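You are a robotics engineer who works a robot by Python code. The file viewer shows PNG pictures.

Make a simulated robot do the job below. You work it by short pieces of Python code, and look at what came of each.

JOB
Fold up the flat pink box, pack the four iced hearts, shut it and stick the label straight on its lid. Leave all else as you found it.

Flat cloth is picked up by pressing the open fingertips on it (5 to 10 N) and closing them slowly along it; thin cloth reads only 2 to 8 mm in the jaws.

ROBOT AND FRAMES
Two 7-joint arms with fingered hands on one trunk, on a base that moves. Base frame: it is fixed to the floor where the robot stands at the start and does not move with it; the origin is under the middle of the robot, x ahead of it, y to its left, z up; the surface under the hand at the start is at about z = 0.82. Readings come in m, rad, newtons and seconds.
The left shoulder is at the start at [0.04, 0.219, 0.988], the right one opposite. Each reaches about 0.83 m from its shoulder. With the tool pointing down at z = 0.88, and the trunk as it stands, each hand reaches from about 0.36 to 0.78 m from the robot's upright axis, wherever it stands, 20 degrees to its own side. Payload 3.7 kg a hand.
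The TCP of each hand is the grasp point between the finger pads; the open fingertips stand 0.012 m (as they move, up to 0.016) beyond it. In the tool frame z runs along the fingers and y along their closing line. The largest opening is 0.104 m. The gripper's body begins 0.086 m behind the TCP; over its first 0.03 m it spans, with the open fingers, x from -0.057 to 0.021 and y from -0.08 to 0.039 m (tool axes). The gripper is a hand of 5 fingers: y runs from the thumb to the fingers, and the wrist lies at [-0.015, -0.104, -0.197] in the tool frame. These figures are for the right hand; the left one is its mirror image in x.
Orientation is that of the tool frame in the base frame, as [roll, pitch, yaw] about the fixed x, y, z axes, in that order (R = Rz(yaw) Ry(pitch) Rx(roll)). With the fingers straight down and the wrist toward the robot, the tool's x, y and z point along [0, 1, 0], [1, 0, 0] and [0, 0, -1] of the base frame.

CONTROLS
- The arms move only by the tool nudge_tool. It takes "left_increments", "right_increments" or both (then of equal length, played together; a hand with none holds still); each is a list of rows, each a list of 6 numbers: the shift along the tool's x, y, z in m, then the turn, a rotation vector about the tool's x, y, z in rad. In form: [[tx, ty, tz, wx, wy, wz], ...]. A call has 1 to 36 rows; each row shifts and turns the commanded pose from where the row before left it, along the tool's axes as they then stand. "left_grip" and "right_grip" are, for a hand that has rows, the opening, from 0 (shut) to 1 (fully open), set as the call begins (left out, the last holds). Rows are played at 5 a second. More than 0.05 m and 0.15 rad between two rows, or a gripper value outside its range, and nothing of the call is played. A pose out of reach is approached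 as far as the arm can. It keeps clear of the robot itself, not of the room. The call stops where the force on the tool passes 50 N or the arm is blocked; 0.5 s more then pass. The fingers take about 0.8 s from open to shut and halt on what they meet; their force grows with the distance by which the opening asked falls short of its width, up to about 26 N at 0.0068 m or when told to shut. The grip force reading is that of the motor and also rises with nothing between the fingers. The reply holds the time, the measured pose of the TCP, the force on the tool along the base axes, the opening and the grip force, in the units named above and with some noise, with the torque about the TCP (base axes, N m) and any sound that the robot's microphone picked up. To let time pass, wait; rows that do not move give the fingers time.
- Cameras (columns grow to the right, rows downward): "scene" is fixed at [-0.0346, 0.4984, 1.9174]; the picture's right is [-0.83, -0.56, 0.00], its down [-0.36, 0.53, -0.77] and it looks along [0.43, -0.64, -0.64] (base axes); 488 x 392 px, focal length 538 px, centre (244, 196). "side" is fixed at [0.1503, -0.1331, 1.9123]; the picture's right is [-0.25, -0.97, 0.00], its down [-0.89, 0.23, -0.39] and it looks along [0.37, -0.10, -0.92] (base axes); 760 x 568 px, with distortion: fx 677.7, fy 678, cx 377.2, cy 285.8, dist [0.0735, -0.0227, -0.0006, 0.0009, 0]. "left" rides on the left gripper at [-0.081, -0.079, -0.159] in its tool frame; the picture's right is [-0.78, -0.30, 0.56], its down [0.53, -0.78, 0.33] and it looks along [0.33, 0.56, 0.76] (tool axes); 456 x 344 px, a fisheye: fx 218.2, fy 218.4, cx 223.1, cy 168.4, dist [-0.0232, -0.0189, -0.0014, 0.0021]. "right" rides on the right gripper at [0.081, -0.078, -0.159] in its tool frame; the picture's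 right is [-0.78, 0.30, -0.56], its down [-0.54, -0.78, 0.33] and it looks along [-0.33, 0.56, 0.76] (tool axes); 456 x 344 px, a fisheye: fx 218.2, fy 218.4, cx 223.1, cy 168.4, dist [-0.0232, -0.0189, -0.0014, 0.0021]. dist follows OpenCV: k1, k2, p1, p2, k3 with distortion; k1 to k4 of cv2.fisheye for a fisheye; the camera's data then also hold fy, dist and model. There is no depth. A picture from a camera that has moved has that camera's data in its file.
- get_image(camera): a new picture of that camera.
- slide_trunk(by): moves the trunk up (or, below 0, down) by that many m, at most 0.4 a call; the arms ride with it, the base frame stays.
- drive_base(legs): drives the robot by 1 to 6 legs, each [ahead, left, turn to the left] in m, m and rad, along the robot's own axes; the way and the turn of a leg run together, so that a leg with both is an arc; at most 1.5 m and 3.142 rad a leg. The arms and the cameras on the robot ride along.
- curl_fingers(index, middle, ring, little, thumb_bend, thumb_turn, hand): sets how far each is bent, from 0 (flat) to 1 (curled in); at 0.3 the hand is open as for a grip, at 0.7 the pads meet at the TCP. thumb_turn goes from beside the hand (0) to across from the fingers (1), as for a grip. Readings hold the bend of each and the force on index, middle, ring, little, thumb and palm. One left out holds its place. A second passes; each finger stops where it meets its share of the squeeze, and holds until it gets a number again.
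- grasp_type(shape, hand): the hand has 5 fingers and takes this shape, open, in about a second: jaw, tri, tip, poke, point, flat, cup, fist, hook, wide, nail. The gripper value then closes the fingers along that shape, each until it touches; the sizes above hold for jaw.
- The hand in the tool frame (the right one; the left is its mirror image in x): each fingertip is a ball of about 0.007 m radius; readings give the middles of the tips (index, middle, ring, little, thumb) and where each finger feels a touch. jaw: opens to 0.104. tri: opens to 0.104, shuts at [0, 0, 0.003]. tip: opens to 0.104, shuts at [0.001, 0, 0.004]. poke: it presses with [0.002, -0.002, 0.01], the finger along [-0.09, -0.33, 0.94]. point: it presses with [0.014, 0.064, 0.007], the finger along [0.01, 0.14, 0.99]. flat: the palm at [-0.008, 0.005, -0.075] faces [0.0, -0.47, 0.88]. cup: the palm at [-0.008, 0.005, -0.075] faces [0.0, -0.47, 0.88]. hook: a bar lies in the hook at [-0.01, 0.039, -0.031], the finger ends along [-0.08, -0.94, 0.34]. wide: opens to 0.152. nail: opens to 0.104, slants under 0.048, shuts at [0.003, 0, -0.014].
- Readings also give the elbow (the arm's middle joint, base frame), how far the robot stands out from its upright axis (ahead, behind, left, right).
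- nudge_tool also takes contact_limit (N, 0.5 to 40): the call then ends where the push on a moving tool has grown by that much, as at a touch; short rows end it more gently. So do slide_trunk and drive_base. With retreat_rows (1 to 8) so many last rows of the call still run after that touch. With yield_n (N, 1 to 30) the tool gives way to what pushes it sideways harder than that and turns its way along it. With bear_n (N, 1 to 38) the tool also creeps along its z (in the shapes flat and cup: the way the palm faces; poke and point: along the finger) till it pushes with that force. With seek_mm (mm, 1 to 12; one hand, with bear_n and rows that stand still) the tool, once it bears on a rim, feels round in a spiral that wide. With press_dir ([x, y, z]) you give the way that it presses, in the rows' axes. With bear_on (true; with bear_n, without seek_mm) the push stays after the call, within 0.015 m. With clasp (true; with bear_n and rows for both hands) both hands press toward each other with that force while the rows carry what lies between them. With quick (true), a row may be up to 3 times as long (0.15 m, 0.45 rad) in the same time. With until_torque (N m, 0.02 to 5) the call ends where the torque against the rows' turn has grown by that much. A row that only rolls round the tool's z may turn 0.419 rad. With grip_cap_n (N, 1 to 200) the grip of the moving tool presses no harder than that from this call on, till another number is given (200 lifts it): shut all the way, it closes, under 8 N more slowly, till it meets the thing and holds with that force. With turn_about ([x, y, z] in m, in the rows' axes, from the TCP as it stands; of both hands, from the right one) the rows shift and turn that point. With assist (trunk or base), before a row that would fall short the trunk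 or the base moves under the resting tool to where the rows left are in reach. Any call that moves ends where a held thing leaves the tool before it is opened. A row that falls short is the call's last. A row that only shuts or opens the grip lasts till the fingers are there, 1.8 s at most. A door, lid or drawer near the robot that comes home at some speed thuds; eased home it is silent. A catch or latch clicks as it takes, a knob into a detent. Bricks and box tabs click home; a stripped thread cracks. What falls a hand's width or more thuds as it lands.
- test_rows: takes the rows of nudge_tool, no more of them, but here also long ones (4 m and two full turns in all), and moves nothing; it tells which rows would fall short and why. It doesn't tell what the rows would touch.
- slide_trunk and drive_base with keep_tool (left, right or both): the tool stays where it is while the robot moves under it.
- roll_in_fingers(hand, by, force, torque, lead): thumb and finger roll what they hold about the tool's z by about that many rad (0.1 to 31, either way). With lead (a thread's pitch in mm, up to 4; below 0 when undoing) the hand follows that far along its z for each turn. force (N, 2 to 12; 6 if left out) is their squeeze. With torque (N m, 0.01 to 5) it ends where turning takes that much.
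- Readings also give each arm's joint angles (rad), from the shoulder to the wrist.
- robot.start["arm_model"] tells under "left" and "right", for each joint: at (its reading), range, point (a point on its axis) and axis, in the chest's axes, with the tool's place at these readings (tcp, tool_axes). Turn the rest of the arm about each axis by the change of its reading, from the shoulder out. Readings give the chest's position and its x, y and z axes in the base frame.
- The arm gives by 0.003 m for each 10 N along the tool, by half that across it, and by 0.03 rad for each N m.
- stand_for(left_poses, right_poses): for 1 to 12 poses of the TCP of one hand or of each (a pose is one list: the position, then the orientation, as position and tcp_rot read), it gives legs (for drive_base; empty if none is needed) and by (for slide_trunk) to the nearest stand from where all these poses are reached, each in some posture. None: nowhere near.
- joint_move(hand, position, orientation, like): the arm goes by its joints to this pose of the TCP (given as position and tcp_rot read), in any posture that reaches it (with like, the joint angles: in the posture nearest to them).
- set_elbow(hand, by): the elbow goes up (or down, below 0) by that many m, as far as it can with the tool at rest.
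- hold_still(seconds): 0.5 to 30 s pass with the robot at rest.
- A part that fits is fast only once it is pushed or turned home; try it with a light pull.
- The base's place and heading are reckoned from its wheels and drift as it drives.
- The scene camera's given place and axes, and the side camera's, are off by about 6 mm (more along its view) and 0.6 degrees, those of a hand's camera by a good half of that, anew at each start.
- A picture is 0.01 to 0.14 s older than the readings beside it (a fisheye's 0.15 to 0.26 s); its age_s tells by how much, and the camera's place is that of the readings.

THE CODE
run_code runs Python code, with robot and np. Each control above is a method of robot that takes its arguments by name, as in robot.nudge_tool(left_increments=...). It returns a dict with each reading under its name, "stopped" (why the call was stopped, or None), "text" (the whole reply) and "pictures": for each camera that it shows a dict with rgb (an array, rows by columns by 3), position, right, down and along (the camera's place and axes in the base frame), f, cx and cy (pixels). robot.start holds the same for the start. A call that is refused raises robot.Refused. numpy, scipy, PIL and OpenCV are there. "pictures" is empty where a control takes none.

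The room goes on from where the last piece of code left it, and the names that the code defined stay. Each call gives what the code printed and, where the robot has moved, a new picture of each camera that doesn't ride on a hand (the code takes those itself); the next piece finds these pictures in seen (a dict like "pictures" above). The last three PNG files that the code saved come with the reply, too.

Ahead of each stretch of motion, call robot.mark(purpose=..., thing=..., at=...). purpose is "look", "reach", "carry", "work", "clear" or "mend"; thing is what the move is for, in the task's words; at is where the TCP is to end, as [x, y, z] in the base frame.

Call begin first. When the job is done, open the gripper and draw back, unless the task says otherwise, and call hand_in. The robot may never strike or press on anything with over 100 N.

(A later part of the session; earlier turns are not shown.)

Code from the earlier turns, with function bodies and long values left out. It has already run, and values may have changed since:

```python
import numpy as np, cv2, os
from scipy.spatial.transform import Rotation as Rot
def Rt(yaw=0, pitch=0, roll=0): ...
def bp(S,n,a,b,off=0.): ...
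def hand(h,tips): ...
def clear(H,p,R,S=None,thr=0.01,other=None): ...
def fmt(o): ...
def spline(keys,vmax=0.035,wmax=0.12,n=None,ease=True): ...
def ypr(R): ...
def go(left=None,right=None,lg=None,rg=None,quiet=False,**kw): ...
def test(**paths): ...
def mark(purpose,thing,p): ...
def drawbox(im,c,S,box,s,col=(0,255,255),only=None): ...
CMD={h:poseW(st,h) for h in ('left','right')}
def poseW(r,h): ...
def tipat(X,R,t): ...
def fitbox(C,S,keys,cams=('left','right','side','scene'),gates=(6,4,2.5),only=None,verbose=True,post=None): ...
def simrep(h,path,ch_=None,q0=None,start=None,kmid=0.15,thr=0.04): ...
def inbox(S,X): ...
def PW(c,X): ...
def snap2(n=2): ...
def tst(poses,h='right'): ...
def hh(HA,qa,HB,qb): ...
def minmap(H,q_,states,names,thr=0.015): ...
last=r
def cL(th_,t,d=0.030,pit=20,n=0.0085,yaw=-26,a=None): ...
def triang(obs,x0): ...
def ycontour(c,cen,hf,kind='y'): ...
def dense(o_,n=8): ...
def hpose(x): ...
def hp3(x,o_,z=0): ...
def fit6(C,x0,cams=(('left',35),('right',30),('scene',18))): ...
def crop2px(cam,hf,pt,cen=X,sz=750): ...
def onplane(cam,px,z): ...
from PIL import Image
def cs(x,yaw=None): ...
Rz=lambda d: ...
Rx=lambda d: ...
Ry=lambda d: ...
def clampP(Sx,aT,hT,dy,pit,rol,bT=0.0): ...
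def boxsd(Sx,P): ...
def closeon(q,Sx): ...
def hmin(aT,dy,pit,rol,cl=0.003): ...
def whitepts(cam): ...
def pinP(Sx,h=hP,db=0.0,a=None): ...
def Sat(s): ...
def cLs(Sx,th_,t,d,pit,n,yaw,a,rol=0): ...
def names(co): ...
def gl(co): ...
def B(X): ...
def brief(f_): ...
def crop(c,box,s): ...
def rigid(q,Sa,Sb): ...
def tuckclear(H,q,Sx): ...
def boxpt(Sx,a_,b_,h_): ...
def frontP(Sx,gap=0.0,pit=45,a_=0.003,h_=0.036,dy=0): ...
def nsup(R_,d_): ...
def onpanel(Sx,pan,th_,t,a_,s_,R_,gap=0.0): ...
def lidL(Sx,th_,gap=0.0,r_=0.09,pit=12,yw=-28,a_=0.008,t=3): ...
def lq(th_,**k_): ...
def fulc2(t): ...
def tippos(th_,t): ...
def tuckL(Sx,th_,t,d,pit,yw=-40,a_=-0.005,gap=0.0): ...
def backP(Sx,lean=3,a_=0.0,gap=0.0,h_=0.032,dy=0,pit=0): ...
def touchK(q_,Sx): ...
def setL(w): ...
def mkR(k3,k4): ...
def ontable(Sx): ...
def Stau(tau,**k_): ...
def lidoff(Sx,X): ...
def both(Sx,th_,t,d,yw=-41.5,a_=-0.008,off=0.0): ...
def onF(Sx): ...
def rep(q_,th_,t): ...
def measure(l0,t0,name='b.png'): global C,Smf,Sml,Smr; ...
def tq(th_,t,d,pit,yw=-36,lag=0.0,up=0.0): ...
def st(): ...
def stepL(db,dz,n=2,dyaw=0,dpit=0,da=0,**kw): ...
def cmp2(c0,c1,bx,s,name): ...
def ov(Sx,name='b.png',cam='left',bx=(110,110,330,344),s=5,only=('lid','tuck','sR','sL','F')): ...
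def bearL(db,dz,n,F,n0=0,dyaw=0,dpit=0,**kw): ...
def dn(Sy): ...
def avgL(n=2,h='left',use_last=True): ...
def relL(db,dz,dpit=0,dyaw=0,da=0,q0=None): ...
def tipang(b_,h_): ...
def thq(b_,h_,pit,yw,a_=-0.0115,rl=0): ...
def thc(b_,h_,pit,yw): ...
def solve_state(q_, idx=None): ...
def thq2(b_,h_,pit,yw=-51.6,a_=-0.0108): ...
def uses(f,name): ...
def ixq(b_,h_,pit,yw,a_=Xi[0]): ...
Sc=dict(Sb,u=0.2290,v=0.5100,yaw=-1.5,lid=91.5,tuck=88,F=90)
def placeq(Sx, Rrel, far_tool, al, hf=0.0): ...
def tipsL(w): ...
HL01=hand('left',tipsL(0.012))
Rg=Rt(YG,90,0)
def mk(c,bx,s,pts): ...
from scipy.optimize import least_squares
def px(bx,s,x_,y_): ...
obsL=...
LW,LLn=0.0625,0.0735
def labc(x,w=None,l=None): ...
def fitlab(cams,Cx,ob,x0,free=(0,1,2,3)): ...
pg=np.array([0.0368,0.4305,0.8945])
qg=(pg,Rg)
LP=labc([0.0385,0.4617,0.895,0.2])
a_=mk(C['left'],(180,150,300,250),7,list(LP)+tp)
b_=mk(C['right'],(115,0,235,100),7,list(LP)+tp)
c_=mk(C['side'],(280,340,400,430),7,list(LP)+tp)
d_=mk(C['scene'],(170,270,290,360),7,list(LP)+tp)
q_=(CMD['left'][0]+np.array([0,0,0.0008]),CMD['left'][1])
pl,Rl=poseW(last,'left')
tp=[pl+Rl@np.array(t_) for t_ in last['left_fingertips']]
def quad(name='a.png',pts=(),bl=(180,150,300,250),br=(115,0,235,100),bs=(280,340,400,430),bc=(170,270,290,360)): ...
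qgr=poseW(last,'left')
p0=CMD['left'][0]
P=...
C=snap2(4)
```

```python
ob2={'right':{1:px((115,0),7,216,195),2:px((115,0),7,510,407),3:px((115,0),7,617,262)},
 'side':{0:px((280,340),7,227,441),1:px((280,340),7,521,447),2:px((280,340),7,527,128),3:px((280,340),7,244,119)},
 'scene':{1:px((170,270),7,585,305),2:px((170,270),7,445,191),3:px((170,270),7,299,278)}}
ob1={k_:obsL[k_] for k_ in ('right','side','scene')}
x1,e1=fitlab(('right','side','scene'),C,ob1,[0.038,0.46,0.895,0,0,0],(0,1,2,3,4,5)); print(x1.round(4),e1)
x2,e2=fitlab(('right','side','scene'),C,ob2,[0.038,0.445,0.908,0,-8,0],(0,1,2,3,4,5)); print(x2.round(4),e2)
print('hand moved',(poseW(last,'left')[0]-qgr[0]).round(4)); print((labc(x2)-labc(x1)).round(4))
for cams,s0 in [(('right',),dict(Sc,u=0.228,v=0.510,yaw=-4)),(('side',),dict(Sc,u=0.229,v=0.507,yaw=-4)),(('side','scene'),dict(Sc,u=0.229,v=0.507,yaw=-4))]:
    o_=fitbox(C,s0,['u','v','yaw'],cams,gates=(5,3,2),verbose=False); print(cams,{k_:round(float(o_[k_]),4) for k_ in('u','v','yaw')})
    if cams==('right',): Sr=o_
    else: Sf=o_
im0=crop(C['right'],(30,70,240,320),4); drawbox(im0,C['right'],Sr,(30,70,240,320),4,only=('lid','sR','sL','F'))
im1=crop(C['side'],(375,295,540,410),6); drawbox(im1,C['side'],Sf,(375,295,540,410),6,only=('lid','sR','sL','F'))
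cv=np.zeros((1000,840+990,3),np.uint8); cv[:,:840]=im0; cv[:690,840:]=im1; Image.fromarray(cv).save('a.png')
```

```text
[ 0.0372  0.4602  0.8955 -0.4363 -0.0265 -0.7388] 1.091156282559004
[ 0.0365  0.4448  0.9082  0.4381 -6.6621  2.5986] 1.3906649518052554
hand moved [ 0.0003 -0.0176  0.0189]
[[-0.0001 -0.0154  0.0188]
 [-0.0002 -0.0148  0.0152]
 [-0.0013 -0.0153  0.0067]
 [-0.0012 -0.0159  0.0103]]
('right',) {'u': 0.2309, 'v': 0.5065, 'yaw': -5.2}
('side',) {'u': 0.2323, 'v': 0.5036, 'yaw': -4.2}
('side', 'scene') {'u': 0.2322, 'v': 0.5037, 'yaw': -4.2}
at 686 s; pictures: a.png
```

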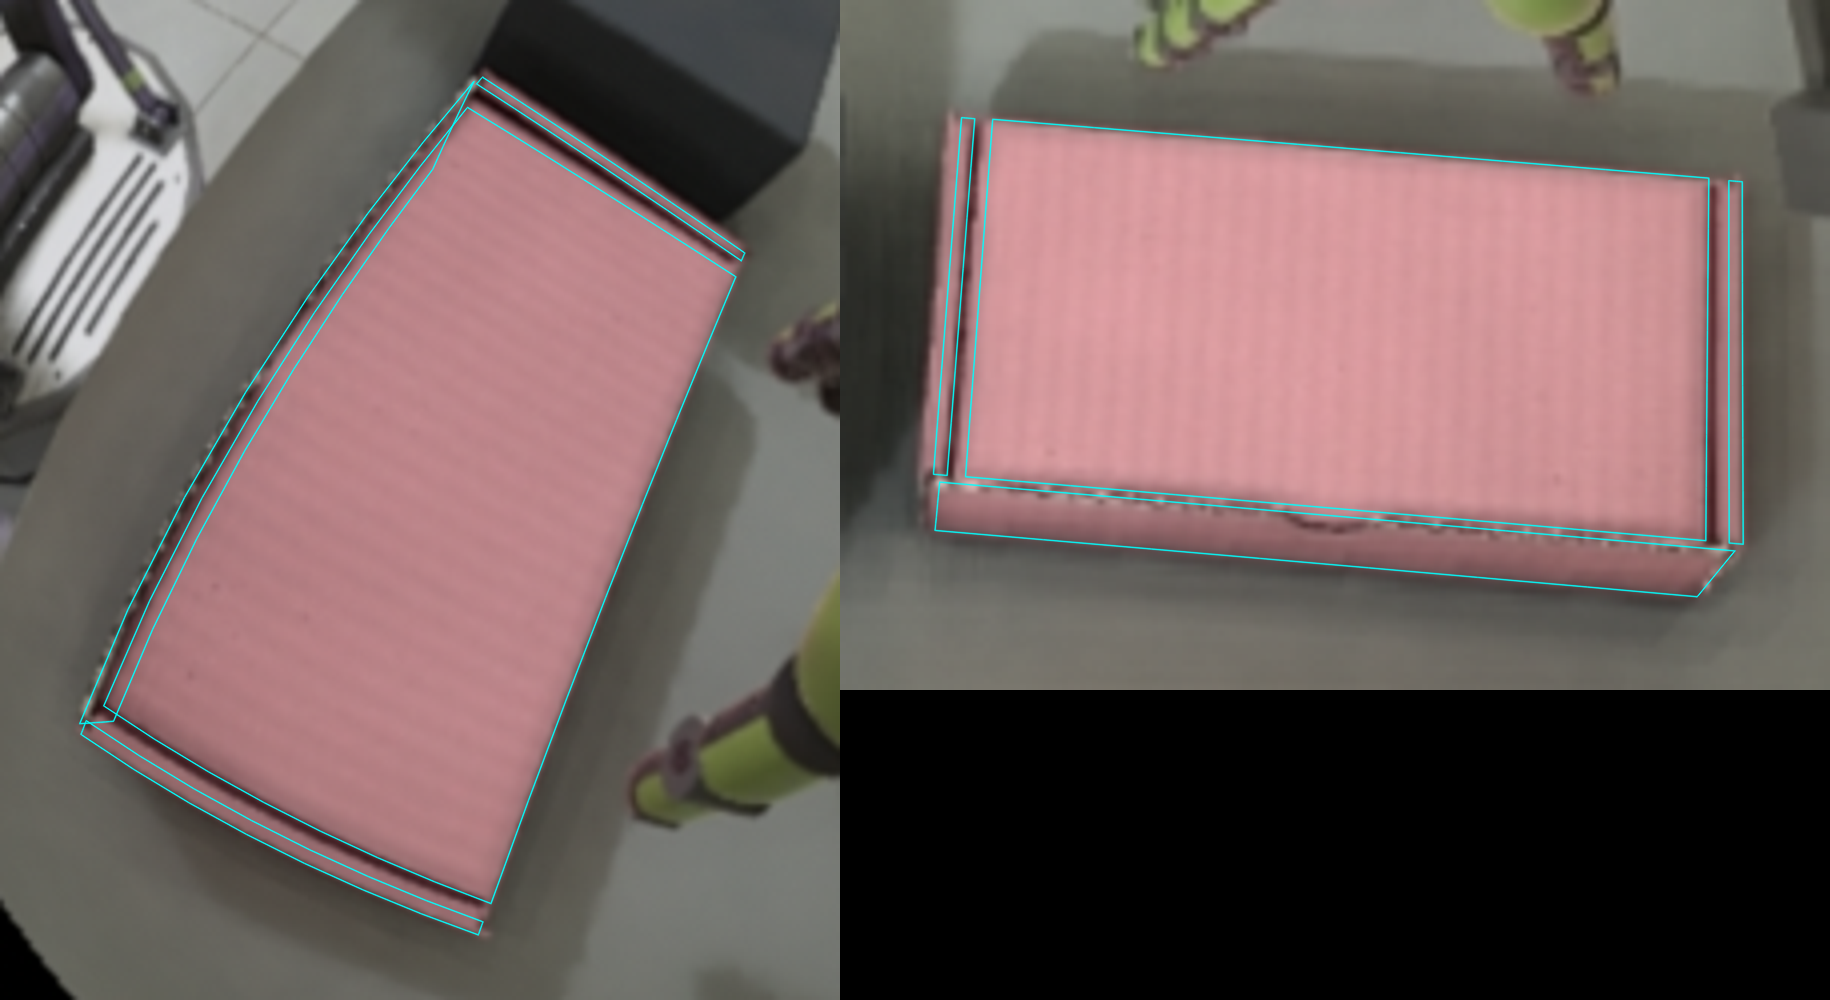

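```python
ql=poseW(last,'left')
RLab=Rot.from_euler('ZXY',[0.7,x2[4],3.0],degrees=True).as_matrix()
Rrel=ql[1].T@RLab                      # label axes in the tool frame
Klab=(labc(x2)-ql[0])@ql[1]            # corners in the tool frame
far_tool=Klab[2:].mean(0); print(Klab.round(4))
Sc=dict(Sc,u=0.2315,v=0.5050,yaw=-4.3,lid=91.5,tuck=88,F=89.5)
def lidpt(Sx,a_,b_,hf=0.0): return bp(Sx,'lid',a_,0.1008+0.0515-b_,-0.0008-hf)
print(inbox(Sc,lidpt(Sc,0.0196,0.0368)),inbox(Sc,lidpt(Sc,0.0196,-0.0368)))
def plq(al,hf,bf=0.0378,af=0.0196,Sx=None,dy=0):
    Sx=Sx or Sc
    RL_=Rot.from_euler('ZX',[Sx['yaw']+dy,-al],degrees=True).as_matrix()
    return tipat(lidpt(Sx,af,bf,hf),RL_@Rrel.T,far_tool)
HL00=hand('left',np.array(last['left_fingertips']))
def tipsR(w):
    y=w/2+0.0068
    return np.array([[0.0058,y,0.0043],[-0.0105,y,0.004],[-0.0278,y+0.001,0.0002],[-0.043,y+0.001,-0.014],[-0.0005,-y,0.0035]])
HR25=hand('right',tipsR(0.026))
def rq(b_,hf,a_=0.0196,yw=82.5,Sx=None):
    Sx=Sx or Sc
    return tipat(lidpt(Sx,a_,b_,hf),Rt(Sx['yaw']+yw,0,0),np.array([0.003,0,0.0118]))
for al in (22,25,28,31):
    q_=plq(al,0); print(al,q_[0].round(4),np.round(ypr(q_[1]),1),fmt(clear(HL00,*q_,Sc,0.02)),'|',fmt(clear(HL01,*q_,Sc,0.01)),hh(HR25,rq(0.030,0),HL00,q_))
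qh=plq(27,0.010)
keys=[CMD['left'],(np.array([0.085,0.413,0.921]),Rt(-28,86,2)),(np.array([0.18,0.440,0.922]),Rt(-30,76,5)),qh]
P=spline(keys,vmax=0.022,wmax=0.1); print(len(P),tst(P+[plq(27,0)],'left').split('left fingertips')[0])
Pr=spline([CMD['right'],rq(0.043,0.022)],n=len(P)); print(tst(Pr+[rq(0.03,0),rq(-0.032,0)],'right').split('right fingertips')[0])
for q_,qr in zip(P,Pr):
    K_=q_[0]+Klab@q_[1].T; print(q_[0].round(3),np.round(ypr(q_[1])),'far',K_[2].round(3),K_[3].round(3),fmt(clear(HL00,*q_,Sc,0.015)),hh(HR25,qr,HL00,q_)[0])
```

```text
[[ 0.0245 -0.     -0.0205]
 [-0.0311 -0.0026  0.0079]
 [ 0.0023 -0.0115  0.0727]
 [ 0.0579 -0.0089  0.0444]]
[0.0196 0.0364 0.0496] [ 0.0196 -0.0372  0.047 ]
22 [0.2488 0.48   0.8972] [-30.1  77.7   9.2] F/thumb:0 F/thumb1:2 lid/thumb:6 lid/thumb1:7 tuck/thumb:6 tuck/thumb1:7 | F/thumb:-4 F/thumb1:2 lid/thumb:1 lid/thumb1:7 tuck/thumb:1 tuck/thumb1:7 (np.float64(33.8), 'palm', 'middle1')
25 [0.2489 0.4815 0.9003] [-29.7  75.   10.5] F/thumb:5 F/thumb1:5 lid/thumb:10 lid/thumb1:10 tuck/thumb:10 tuck/thumb1:10 | F/thumb:1 F/thumb1:4 lid/thumb:5 lid/thumb1:9 tuck/thumb:5 tuck/thumb1:9 (np.float64(29.4), 'palm', 'middle1')
28 [0.2491 0.4832 0.9034] [-29.1  72.2  11.8] F/thumb:9 F/thumb1:9 lid/thumb:14 lid/thumb1:14 tuck/thumb:14 tuck/thumb1:14 | F/thumb:5 F/thumb1:7 lid/thumb:10 tuck/thumb:10 (np.float64(24.9), 'palm', 'middle1')
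31 [0.2492 0.485  0.9064] [-28.5  69.4  13. ] F/thumb:14 F/thumb1:13 lid/thumb:18 lid/thumb1:18 tuck/thumb:18 tuck/thumb1:18 | F/thumb:10 (np.float64(20.3), 'palm', 'middle1')
12 left hand would fall short: row 12 (row 12: the arm would meet the robot's body; short by 0.011 m and 0.017 rad; the last pose is in reach with the trunk moved by -0.05 m; with assist the robot looks for a place from which the rows are in reach)

every row is in reach

[0.047 0.414 0.916] [-27.  89.   0.] far [0.078 0.479 0.904] [0.016 0.48  0.906] label/thumb:5 194.2
[0.068 0.413 0.92 ] [-28.  87.   1.] far [0.1   0.478 0.905] [0.037 0.479 0.907] label/thumb:9 180.6
[0.088 0.413 0.921] [-28.  86.   2.] far [0.121 0.477 0.904] [0.058 0.479 0.907]  167.7
[0.109 0.415 0.921] [-29.  84.   3.] far [0.142 0.478 0.902] [0.079 0.481 0.905]  154.0
[0.129 0.421 0.922] [-29.  81.   3.] far [0.162 0.482 0.899] [0.1   0.486 0.903]  139.0
[0.149 0.428 0.922] [-30.  79.   4.] far [0.183 0.488 0.897] [0.121 0.492 0.901]  122.8
[0.169 0.435 0.922] [-30.  77.   5.] far [0.203 0.495 0.894] [0.141 0.499 0.899]  106.4
[0.188 0.443 0.922] [-30.  75.   5.] far [0.222 0.502 0.892] [0.16  0.506 0.897]  91.8
[0.206 0.453 0.92 ] [-30.  74.   7.] far [0.24 0.51 0.89] [0.178 0.515 0.893]  77.9
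[0.224 0.464 0.918] [-30.  74.   8.] far [0.259 0.52  0.886] [0.196 0.525 0.888]  64.0
[0.241 0.476 0.914] [-29.  73.  10.] far [0.276 0.532 0.882] [0.214 0.537 0.883]  49.4
[0.249 0.482 0.912] [-29.  73.  11.] far [0.285 0.538 0.88 ] [0.223 0.543 0.88 ]  42.1
at 686 s; pictures: scene, side
```

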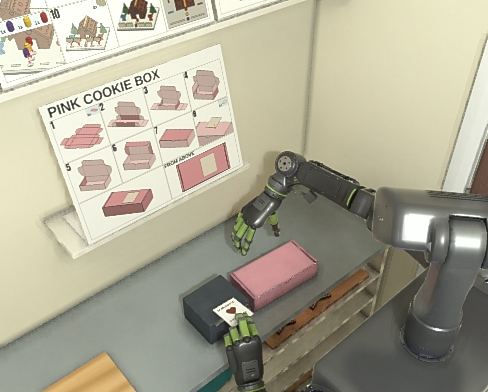

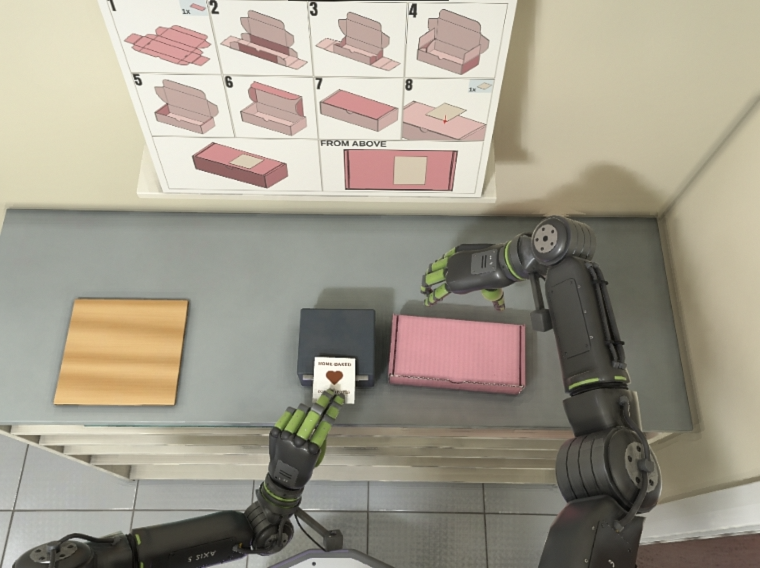

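```python
for al in (27,31,35,40):
    keys=[CMD['left'],(np.array([0.085,0.413,0.921]),Rt(-28,86,2)),(np.array([0.18,0.440,0.926]),Rt(-32,74,5)),plq(al,0.010)]
    P=spline(keys,vmax=0.022,wmax=0.1); print(al,tst(P+[plq(al,0)],'left').split('left fingertips')[0][:260])
print(last['left_joint angles'],last['left_elbow'])
o=robot.stand_for(left_poses=[[*B(plq(27,0)[0]),*Rot.from_matrix(Rot.from_matrix(np.eye(3)).as_matrix()).as_euler('xyz')]]) if False else None
_=simrep('left',P+[plq(40,0)])
```

```text
27 left hand would fall short: row 12 (row 12: the arm would meet the robot's body; short by 0.011 m and 0.017 rad; the last pose is in reach with the trunk moved by -0.05 m; with assist the robot looks for a place from which the rows are in reach)

31 every row is in reach

35 every row is in reach

40 every row is in reach

[0.513, 0.339, -1.597, 1.358, -1.918, -1.386, 2.402] [0.2409, 0.2558, 0.9649]
left margin 0.15@12 links:  | end elbow [-0.126  0.181  0.972] q [ 0.54 -0.25 -1.26  1.01 -1.45 -0.8   2.18]
at 686 s; pictures: scene, side
```

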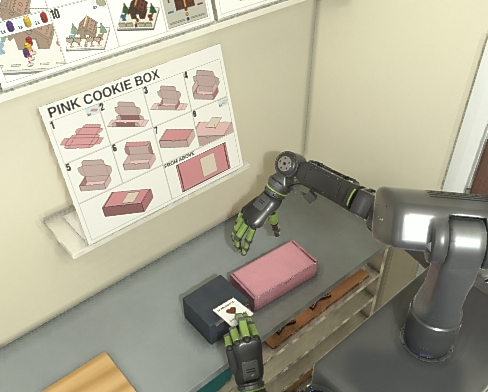

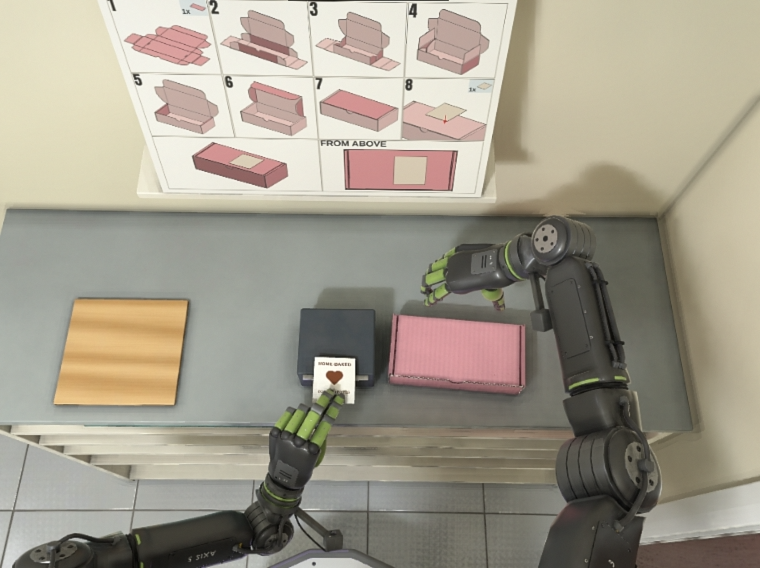

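```python
AL=34
qh=plq(AL,0.009)
keys=[CMD['left'],(np.array([0.085,0.413,0.922]),Rt(-28,85,2)),(np.array([0.18,0.442,0.928]),Rt(-30,73,7)),qh]
P=spline(keys,vmax=0.022,wmax=0.1)
ql2=(qh[0]+np.array([0,0,-0.016]),qh[1])
tx=tst(P+[ql2],'left').split('left fingertips')[0]; print(len(P),tx)
Pr=spline([CMD['right'],rq(0.050,0.020)],n=len(P))
print([hh(HR25,qr,HL00,q_)[0] for q_,qr in zip(P,Pr)],hh(HR25,rq(0.030,0),HL00,ql2),fmt(clear(HL01,*ql2,Sc,0.015)))
print([round((q_[0]+Klab@q_[1].T)[2:,2].min(),3) for q_ in P])
if tx.startswith('every'):
    mark('carry','label',qh[0])
    r=go(left=P+[P[-1]],right=Pr+[Pr[-1]],rg=0.026/0.152)
    C=snap2(4)
    ql=poseW(last,'left'); K_=ql[0]+Klab@ql[1].T; T_=[lidpt(Sc,0.0196+sa*LW/2,sb*LLn/2) for sa,sb in[(-1,-1),(1,-1),(1,1),(-1,1)]]
    print(np.round(last['right_fingertips'],4))
    Image.fromarray(np.hstack([mk(C['right'],(40,70,260,320),4,list(K_)+T_),mk(C['side'],(400,275,525,400),8,list(K_)+T_)])).save('a.png')
    Image.fromarray(mk(C['left'],(150,120,400,300),4,list(K_)+T_)).save('b.png')
```

```text
12 every row is in reach

[np.float64(194.4), np.float64(181.1), np.float64(168.8), np.float64(155.4), np.float64(140.5), np.float64(124.2), np.float64(107.9), np.float64(93.4), np.float64(79.3), np.float64(63.2), np.float64(45.7), np.float64(37.8)] (np.float64(18.0), 'palm', 'middle1') F/thumb:8 F/thumb1:9 lid/thumb:12 lid/thumb1:14 tuck/thumb:12 tuck/thumb1:14
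[np.float64(0.903), np.float64(0.904), np.float64(0.904), np.float64(0.903), np.float64(0.901), np.float64(0.899), np.float64(0.897), np.float64(0.894), np.float64(0.891), np.float64(0.887), np.float64(0.882), np.float64(0.879)]
t=689.5 stopped=None
  left p [0.2481 0.488  0.9174] ypr [-27.9  66.7  14. ] dcmd [-1.2  1.4 -0.8] F [ 0.  -0.4 -0.5] w 0.0001 ff [4.7, 3.9, 0.0, 0.0, 8.4, 0.0] elb [-0.133  0.206  0.986] m0.19 sw46
  right p [0.2559 0.5526 0.9017] ypr [78.5 -0.1 -0.2] dcmd [ 0.6 -2.6 -0.7] F [-0.5  0.5 -0.8] w 0.0259 ff [0.0, 0.1, 0.0, 0.0, 0.0, 0.1] elb [0.386 0.258 1.108] m0.62 sw60
  > left_touch: [[-0.0093, -0.0005, 0.0032], [0.0086, -0.0004, 0.0031], -, -, [0.0001, -0.0008, 0.0033]] | left joints allow a turn about the tool's z of: [3.665, 0.0] | right joints allow a turn about the tool's z of: [3.665, -0.349] | stops so far: 1
[[ 0.0055  0.0199  0.0048]
 [-0.0105  0.0198  0.0044]
 [-0.0282  0.0207  0.0014]
 [-0.0434  0.0226 -0.0119]
 [-0.0001 -0.0212  0.0027]]
at 690 s; pictures: scene, side, a.png, b.png
```

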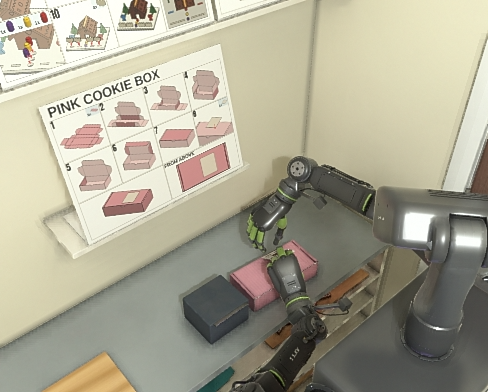

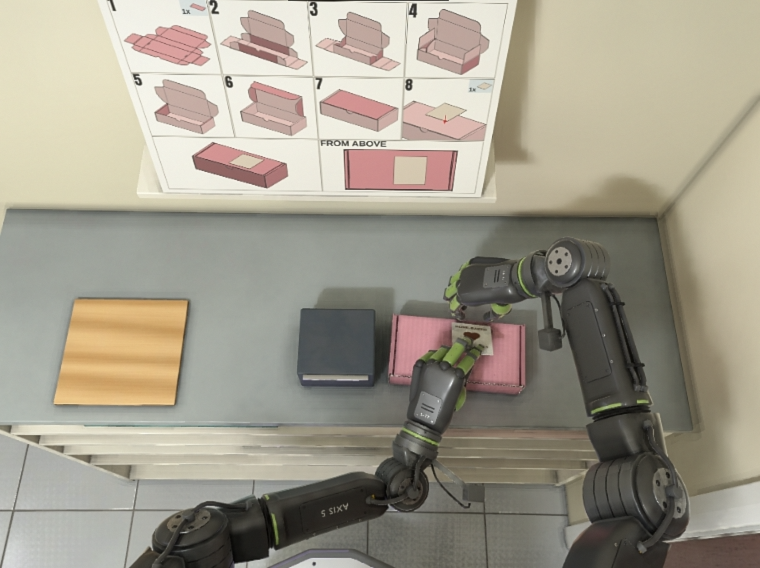

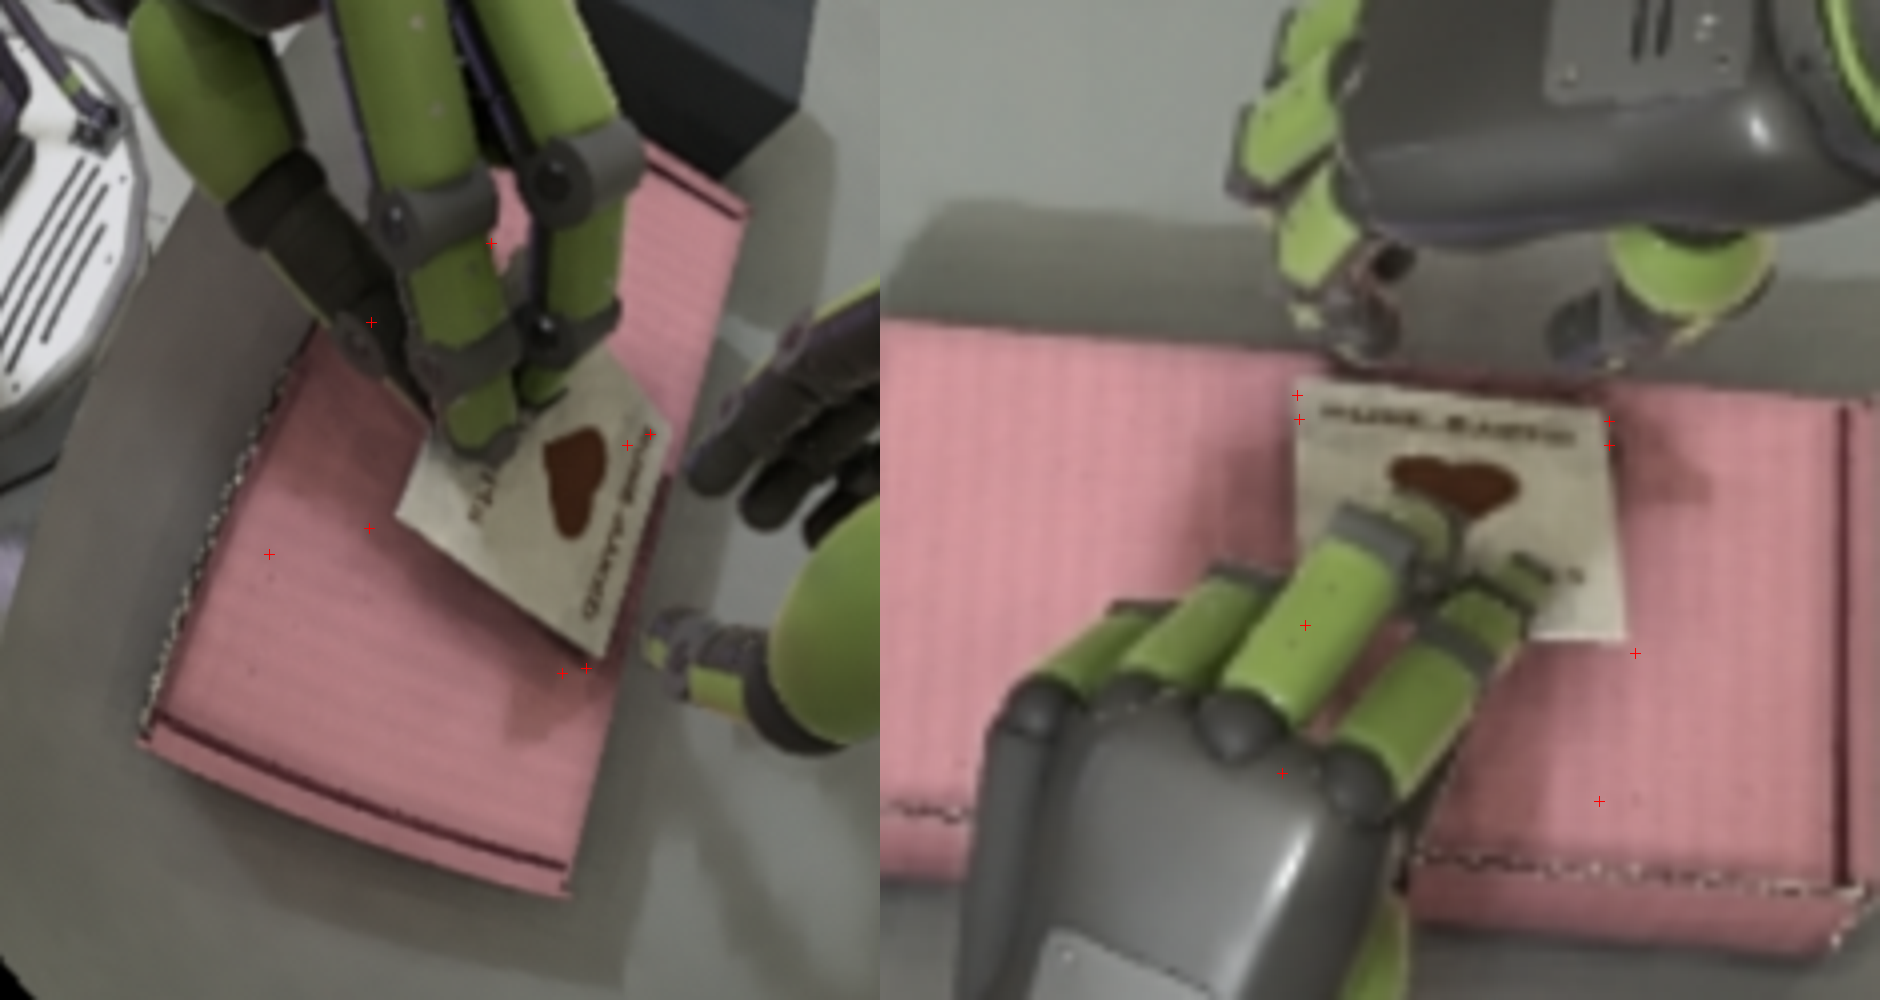

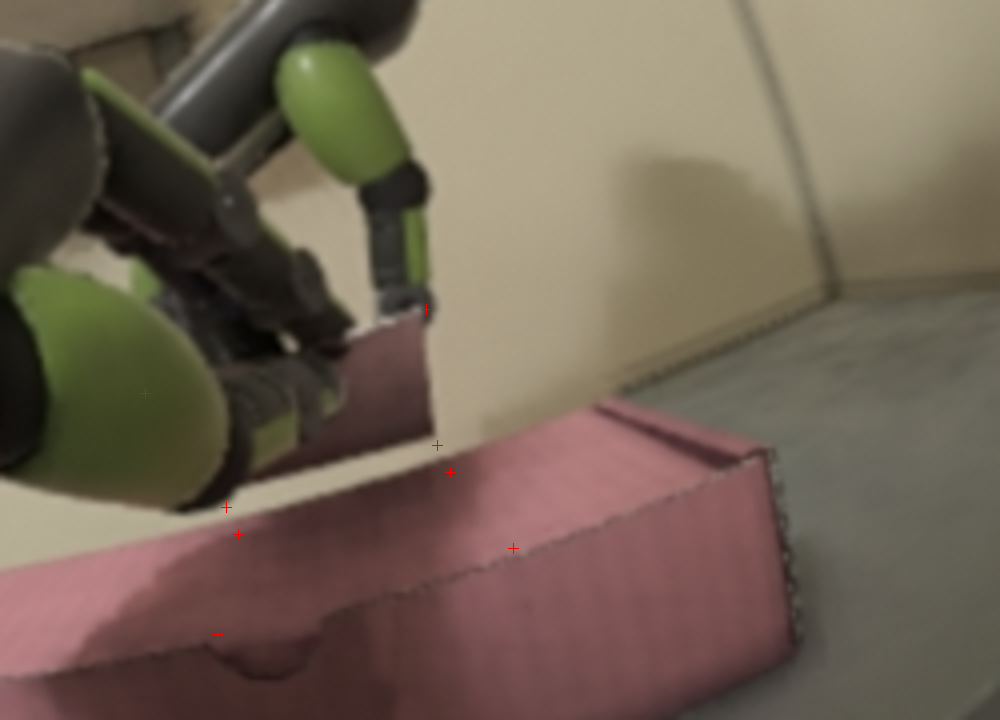

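```python
SS={}
for cam,s0 in [('right',dict(Sc,u=0.2309,v=0.5065,yaw=-5.0)),('side',dict(Sc,u=0.2315,v=0.5036,yaw=-4.2)),('left',dict(Sc,u=0.2315,v=0.504,yaw=-4.2))]:
    SS[cam]=fitbox(C,s0,['u','v','yaw'],(cam,),gates=(3,2,1.5),verbose=False); print(cam,{k_:round(float(SS[cam][k_]),4) for k_ in('u','v','yaw')})
ob3={'BR':{'right':px((40,70),4,600,659),'side':px((400,275),8,726,407),'left':px((150,120),4,434,433)},
     'BL':{'right':px((40,70),4,671,431),'side':px((400,275),8,417,376)},
     'FR':{'right':px((40,70),4,396,515),'side':px((400,275),8,744,639),'left':px((150,120),4,421,309)}}
def tribox(ob,x0):
    f=lambda x:np.concatenate([np.array(PW(C[c],boxpt(SS[c],*x))).ravel()[:2]-p_ for c,p_ in ob.items()])
    o=least_squares(f,x0,x_scale=1e-3); return o.x-[0,0,0.0008],np.abs(o.fun).max()
for k_,ob in ob3.items(): x,e=tribox(ob,[0.02,0.03,0.06]); print(k_,x.round(4),round(e,2))
im0=crop(C['right'],(40,70,260,320),4); drawbox(im0,C['right'],SS['right'],(40,70,260,320),4,only=('lid','sR','sL','F'))
im1=crop(C['left'],(150,70,400,320),4); drawbox(im1,C['left'],SS['left'],(150,70,400,320),4,only=('lid','sR','sL','F'))
Image.fromarray(np.hstack([im0,im1])).save('a.png')
im1=crop(C['side'],(375,295,540,410),6); drawbox(im1,C['side'],SS['side'],(375,295,540,410),6,only=('lid','sR','sL','F')); Image.fromarray(im1).save('b.png')
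```

```text
right {'u': 0.2302, 'v': 0.5069, 'yaw': -5.1}
side {'u': 0.2322, 'v': 0.5036, 'yaw': -4.2}
left {'u': 0.2322, 'v': 0.5131, 'yaw': -4.2}
BR [0.0485 0.0396 0.0603] 1.75
BL [-0.0144  0.0413  0.0604] 0.91
FR [ 0.0476 -0.0202  0.0993] 1.95
at 690 s; pictures: a.png, b.png
```

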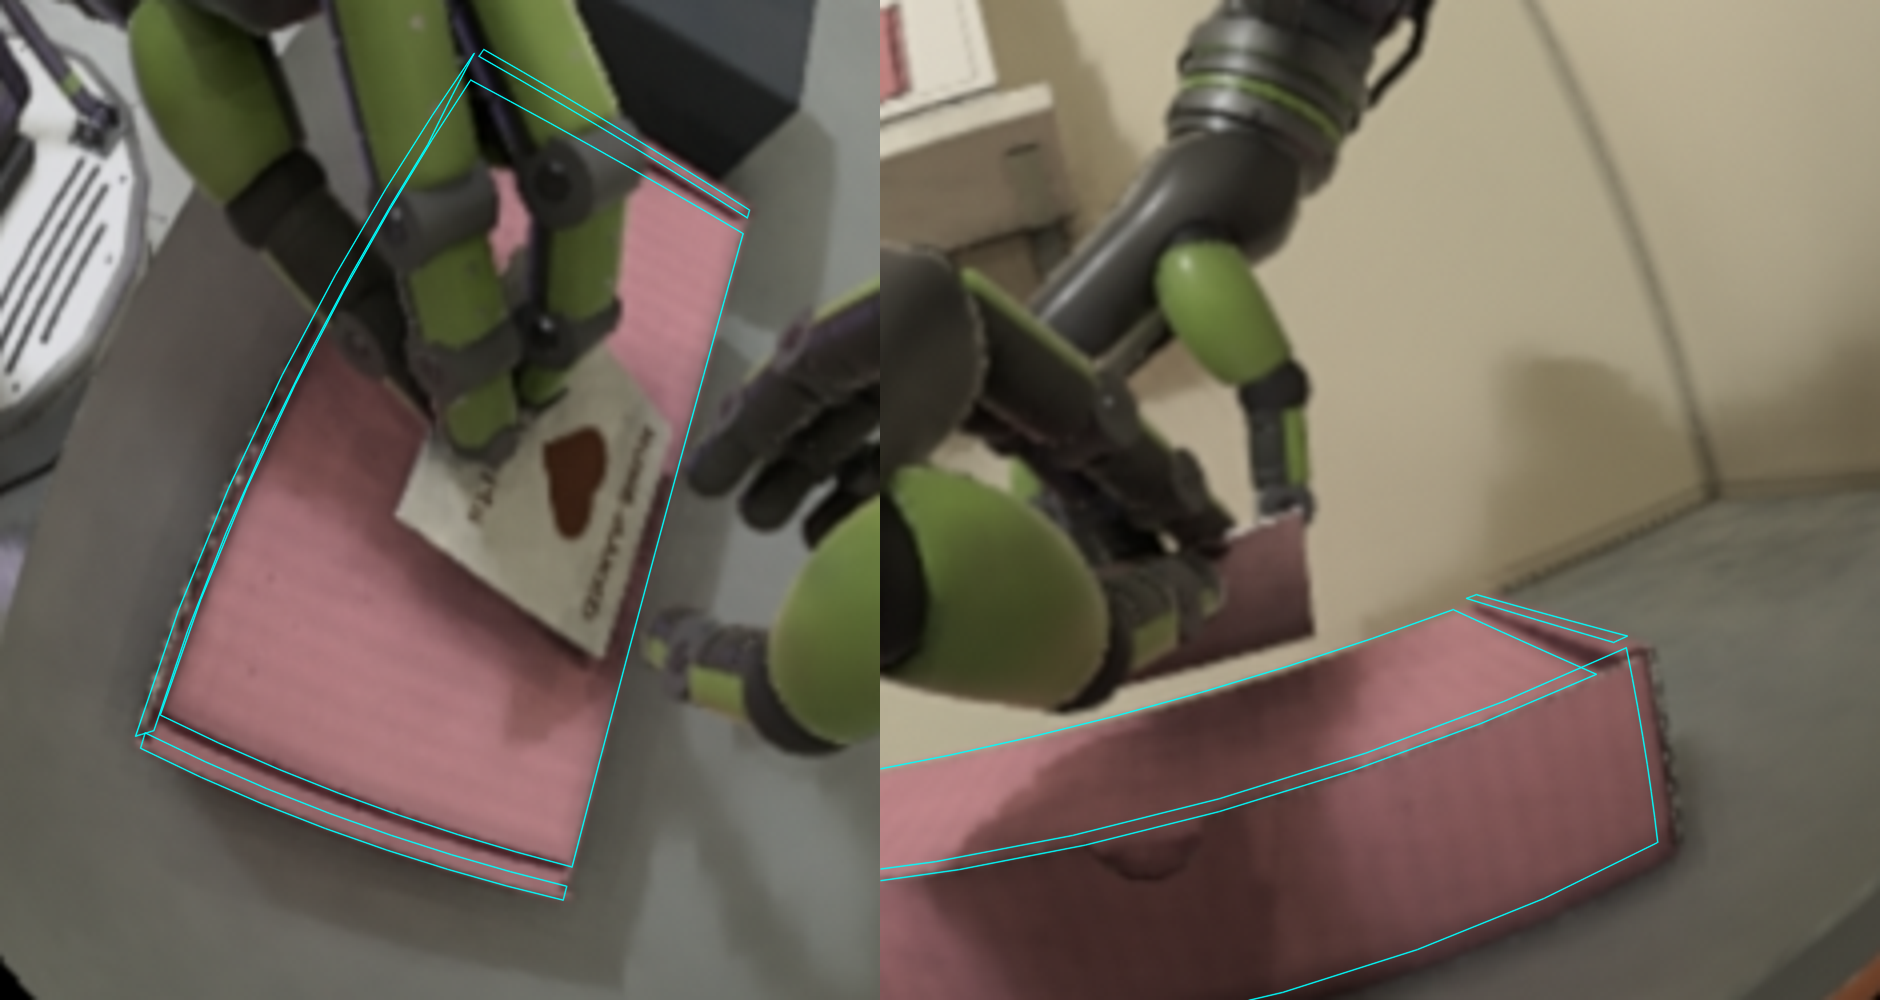

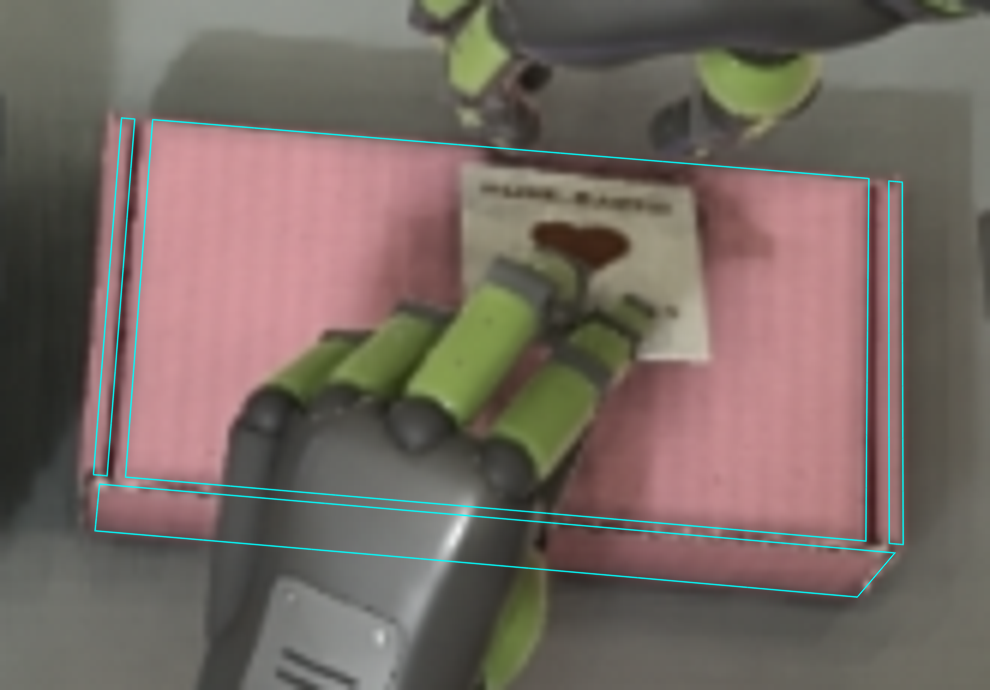

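```python
SRb=dict(Sc,u=0.2302,v=0.5069,yaw=-5.0)
def rq2(b_,hf,a_=0.0196):
    return tipat(lidpt(SRb,a_,b_,hf),Rt(SRb['yaw']+83,2.5,3),np.array([0.003,0,0.0112]))
ah_=Rot.from_euler('z',-4.3,degrees=True).apply([1,0,0]); bh_=Rot.from_euler('z',-4.3,degrees=True).apply([0,1,0])
p0,R0=CMD['left']; Xf=p0+R0@far_tool; R1=Rot.from_euler('z',1.1,degrees=True).as_matrix()@R0
def lq(f,dz): return tipat(Xf+(ah_*0.0016-bh_*0.0036)*f+[0,0,dz],R1 if f>=1 else Rot.from_euler('z',1.1*f,degrees=True).as_matrix()@R0,far_tool)
P=[lq(0.5,-0.002),lq(1,-0.0055),lq(1,-0.009),lq(1,-0.012),lq(1,-0.0145),lq(1,-0.016),lq(1,-0.016),lq(1,-0.016)]
Pr=spline([CMD['right'],rq2(0.040,0.018),rq2(0.0315,0.012),rq2(0.0300,0.005)],n=8)
tx=test(left=P,right=Pr)
print([hh(HR25,qr,HL00,q_)[0] for q_,qr in zip(P,Pr)])
print(tx)
```

```text
test: every row is in reach
left fingertips at the last pose, as now bent (base frame): [[0.407, -0.372, 0.906], [0.418, -0.359, 0.903], [0.38, -0.3, 0.916], [0.385, -0.289, 0.914], [0.406, -0.364, 0.895]]
right fingertips at the last pose, as now bent (base frame): [[0.461, -0.359, 0.882], [0.476, -0.367, 0.883], [0.491, -0.374, 0.887], [0.505, -0.379, 0.901], [0.448, -0.399, 0.882]]
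[np.float64(38.8), np.float64(38.4), np.float64(36.1), np.float64(33.3), np.float64(29.4), np.float64(24.7), np.float64(21.9), np.float64(20.3)]
None
at 690 s; pictures: scene, side
```

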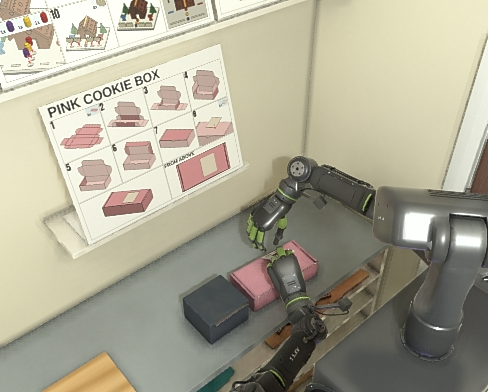

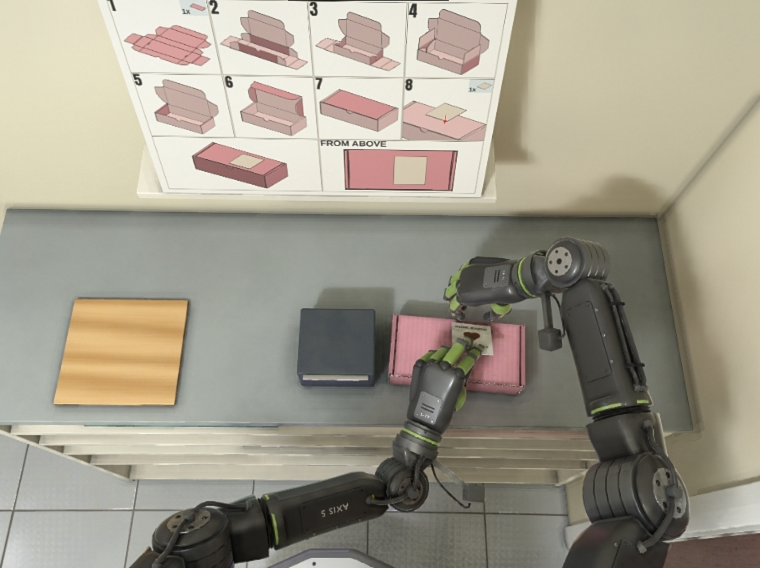

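```python
mark('carry','label',P[-1][0])
r=go(left=P,right=Pr)
C=snap2(4)
T_=[lidpt(SS['right'],0.0196+sa*LW/2,sb*LLn/2) for sa,sb in[(-1,-1),(1,-1),(1,1),(-1,1)]]
SS['side']=dict(SS['side'],u=0.2308)
T2=[lidpt(SS['side'],0.0196+sa*LW/2,sb*LLn/2) for sa,sb in[(-1,-1),(1,-1),(1,1),(-1,1)]]
Image.fromarray(np.hstack([mk(C['right'],(60,90,280,340),4,T_),mk(C['side'],(400,275,525,400),8,T2)])).save('a.png')
Image.fromarray(mk(C['left'],(150,120,400,300),4,[])).save('b.png')
pr,Rr=poseW(last,'right'); print([inbox(SRb,pr+Rr@np.array(t_)).round(4) for t_ in last['right_fingertips']])
```

```text
t=692.7 stopped=None
  left p [0.2491 0.4837 0.9034] ypr [-26.8  66.8  13.9] dcmd [-2.6  0.8  1.2] F [0.3 1.  0.1] w 0.0001 ff [4.8, 3.9, 0.1, 0.0, 8.4, 0.1] elb [-0.12   0.218  1.004] m0.14 sw60
  right p [0.2549 0.5376 0.8861] ypr [78.1  2.6  2.8] dcmd [ 1.7  0.9 -0.2] F [ 0.  -0.4 -0.6] w 0.026 ff [0.1, 0.0, 0.0, 0.1, 0.3, 0.0] elb [0.407 0.23  1.084] m0.72 sw62
  > left_touch: [[-0.0088, -0.0009, 0.0039], [0.0088, 0.0, 0.0024], -, -, [-0.0003, -0.0016, 0.0032]] | left joints allow a turn about the tool's z of: [2.618, 0.0] | right joints allow a turn about the tool's z of: [4.014, -0.698] | stops so far: 1
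[array([0.0014, 0.0299, 0.0613]), array([0.0034, 0.0457, 0.0625]), array([0.0047, 0.0632, 0.0664]), array([0.0052, 0.0778, 0.0805]), array([0.0429, 0.0305, 0.0619])]
at 693 s; pictures: scene, side, a.png, b.png
```

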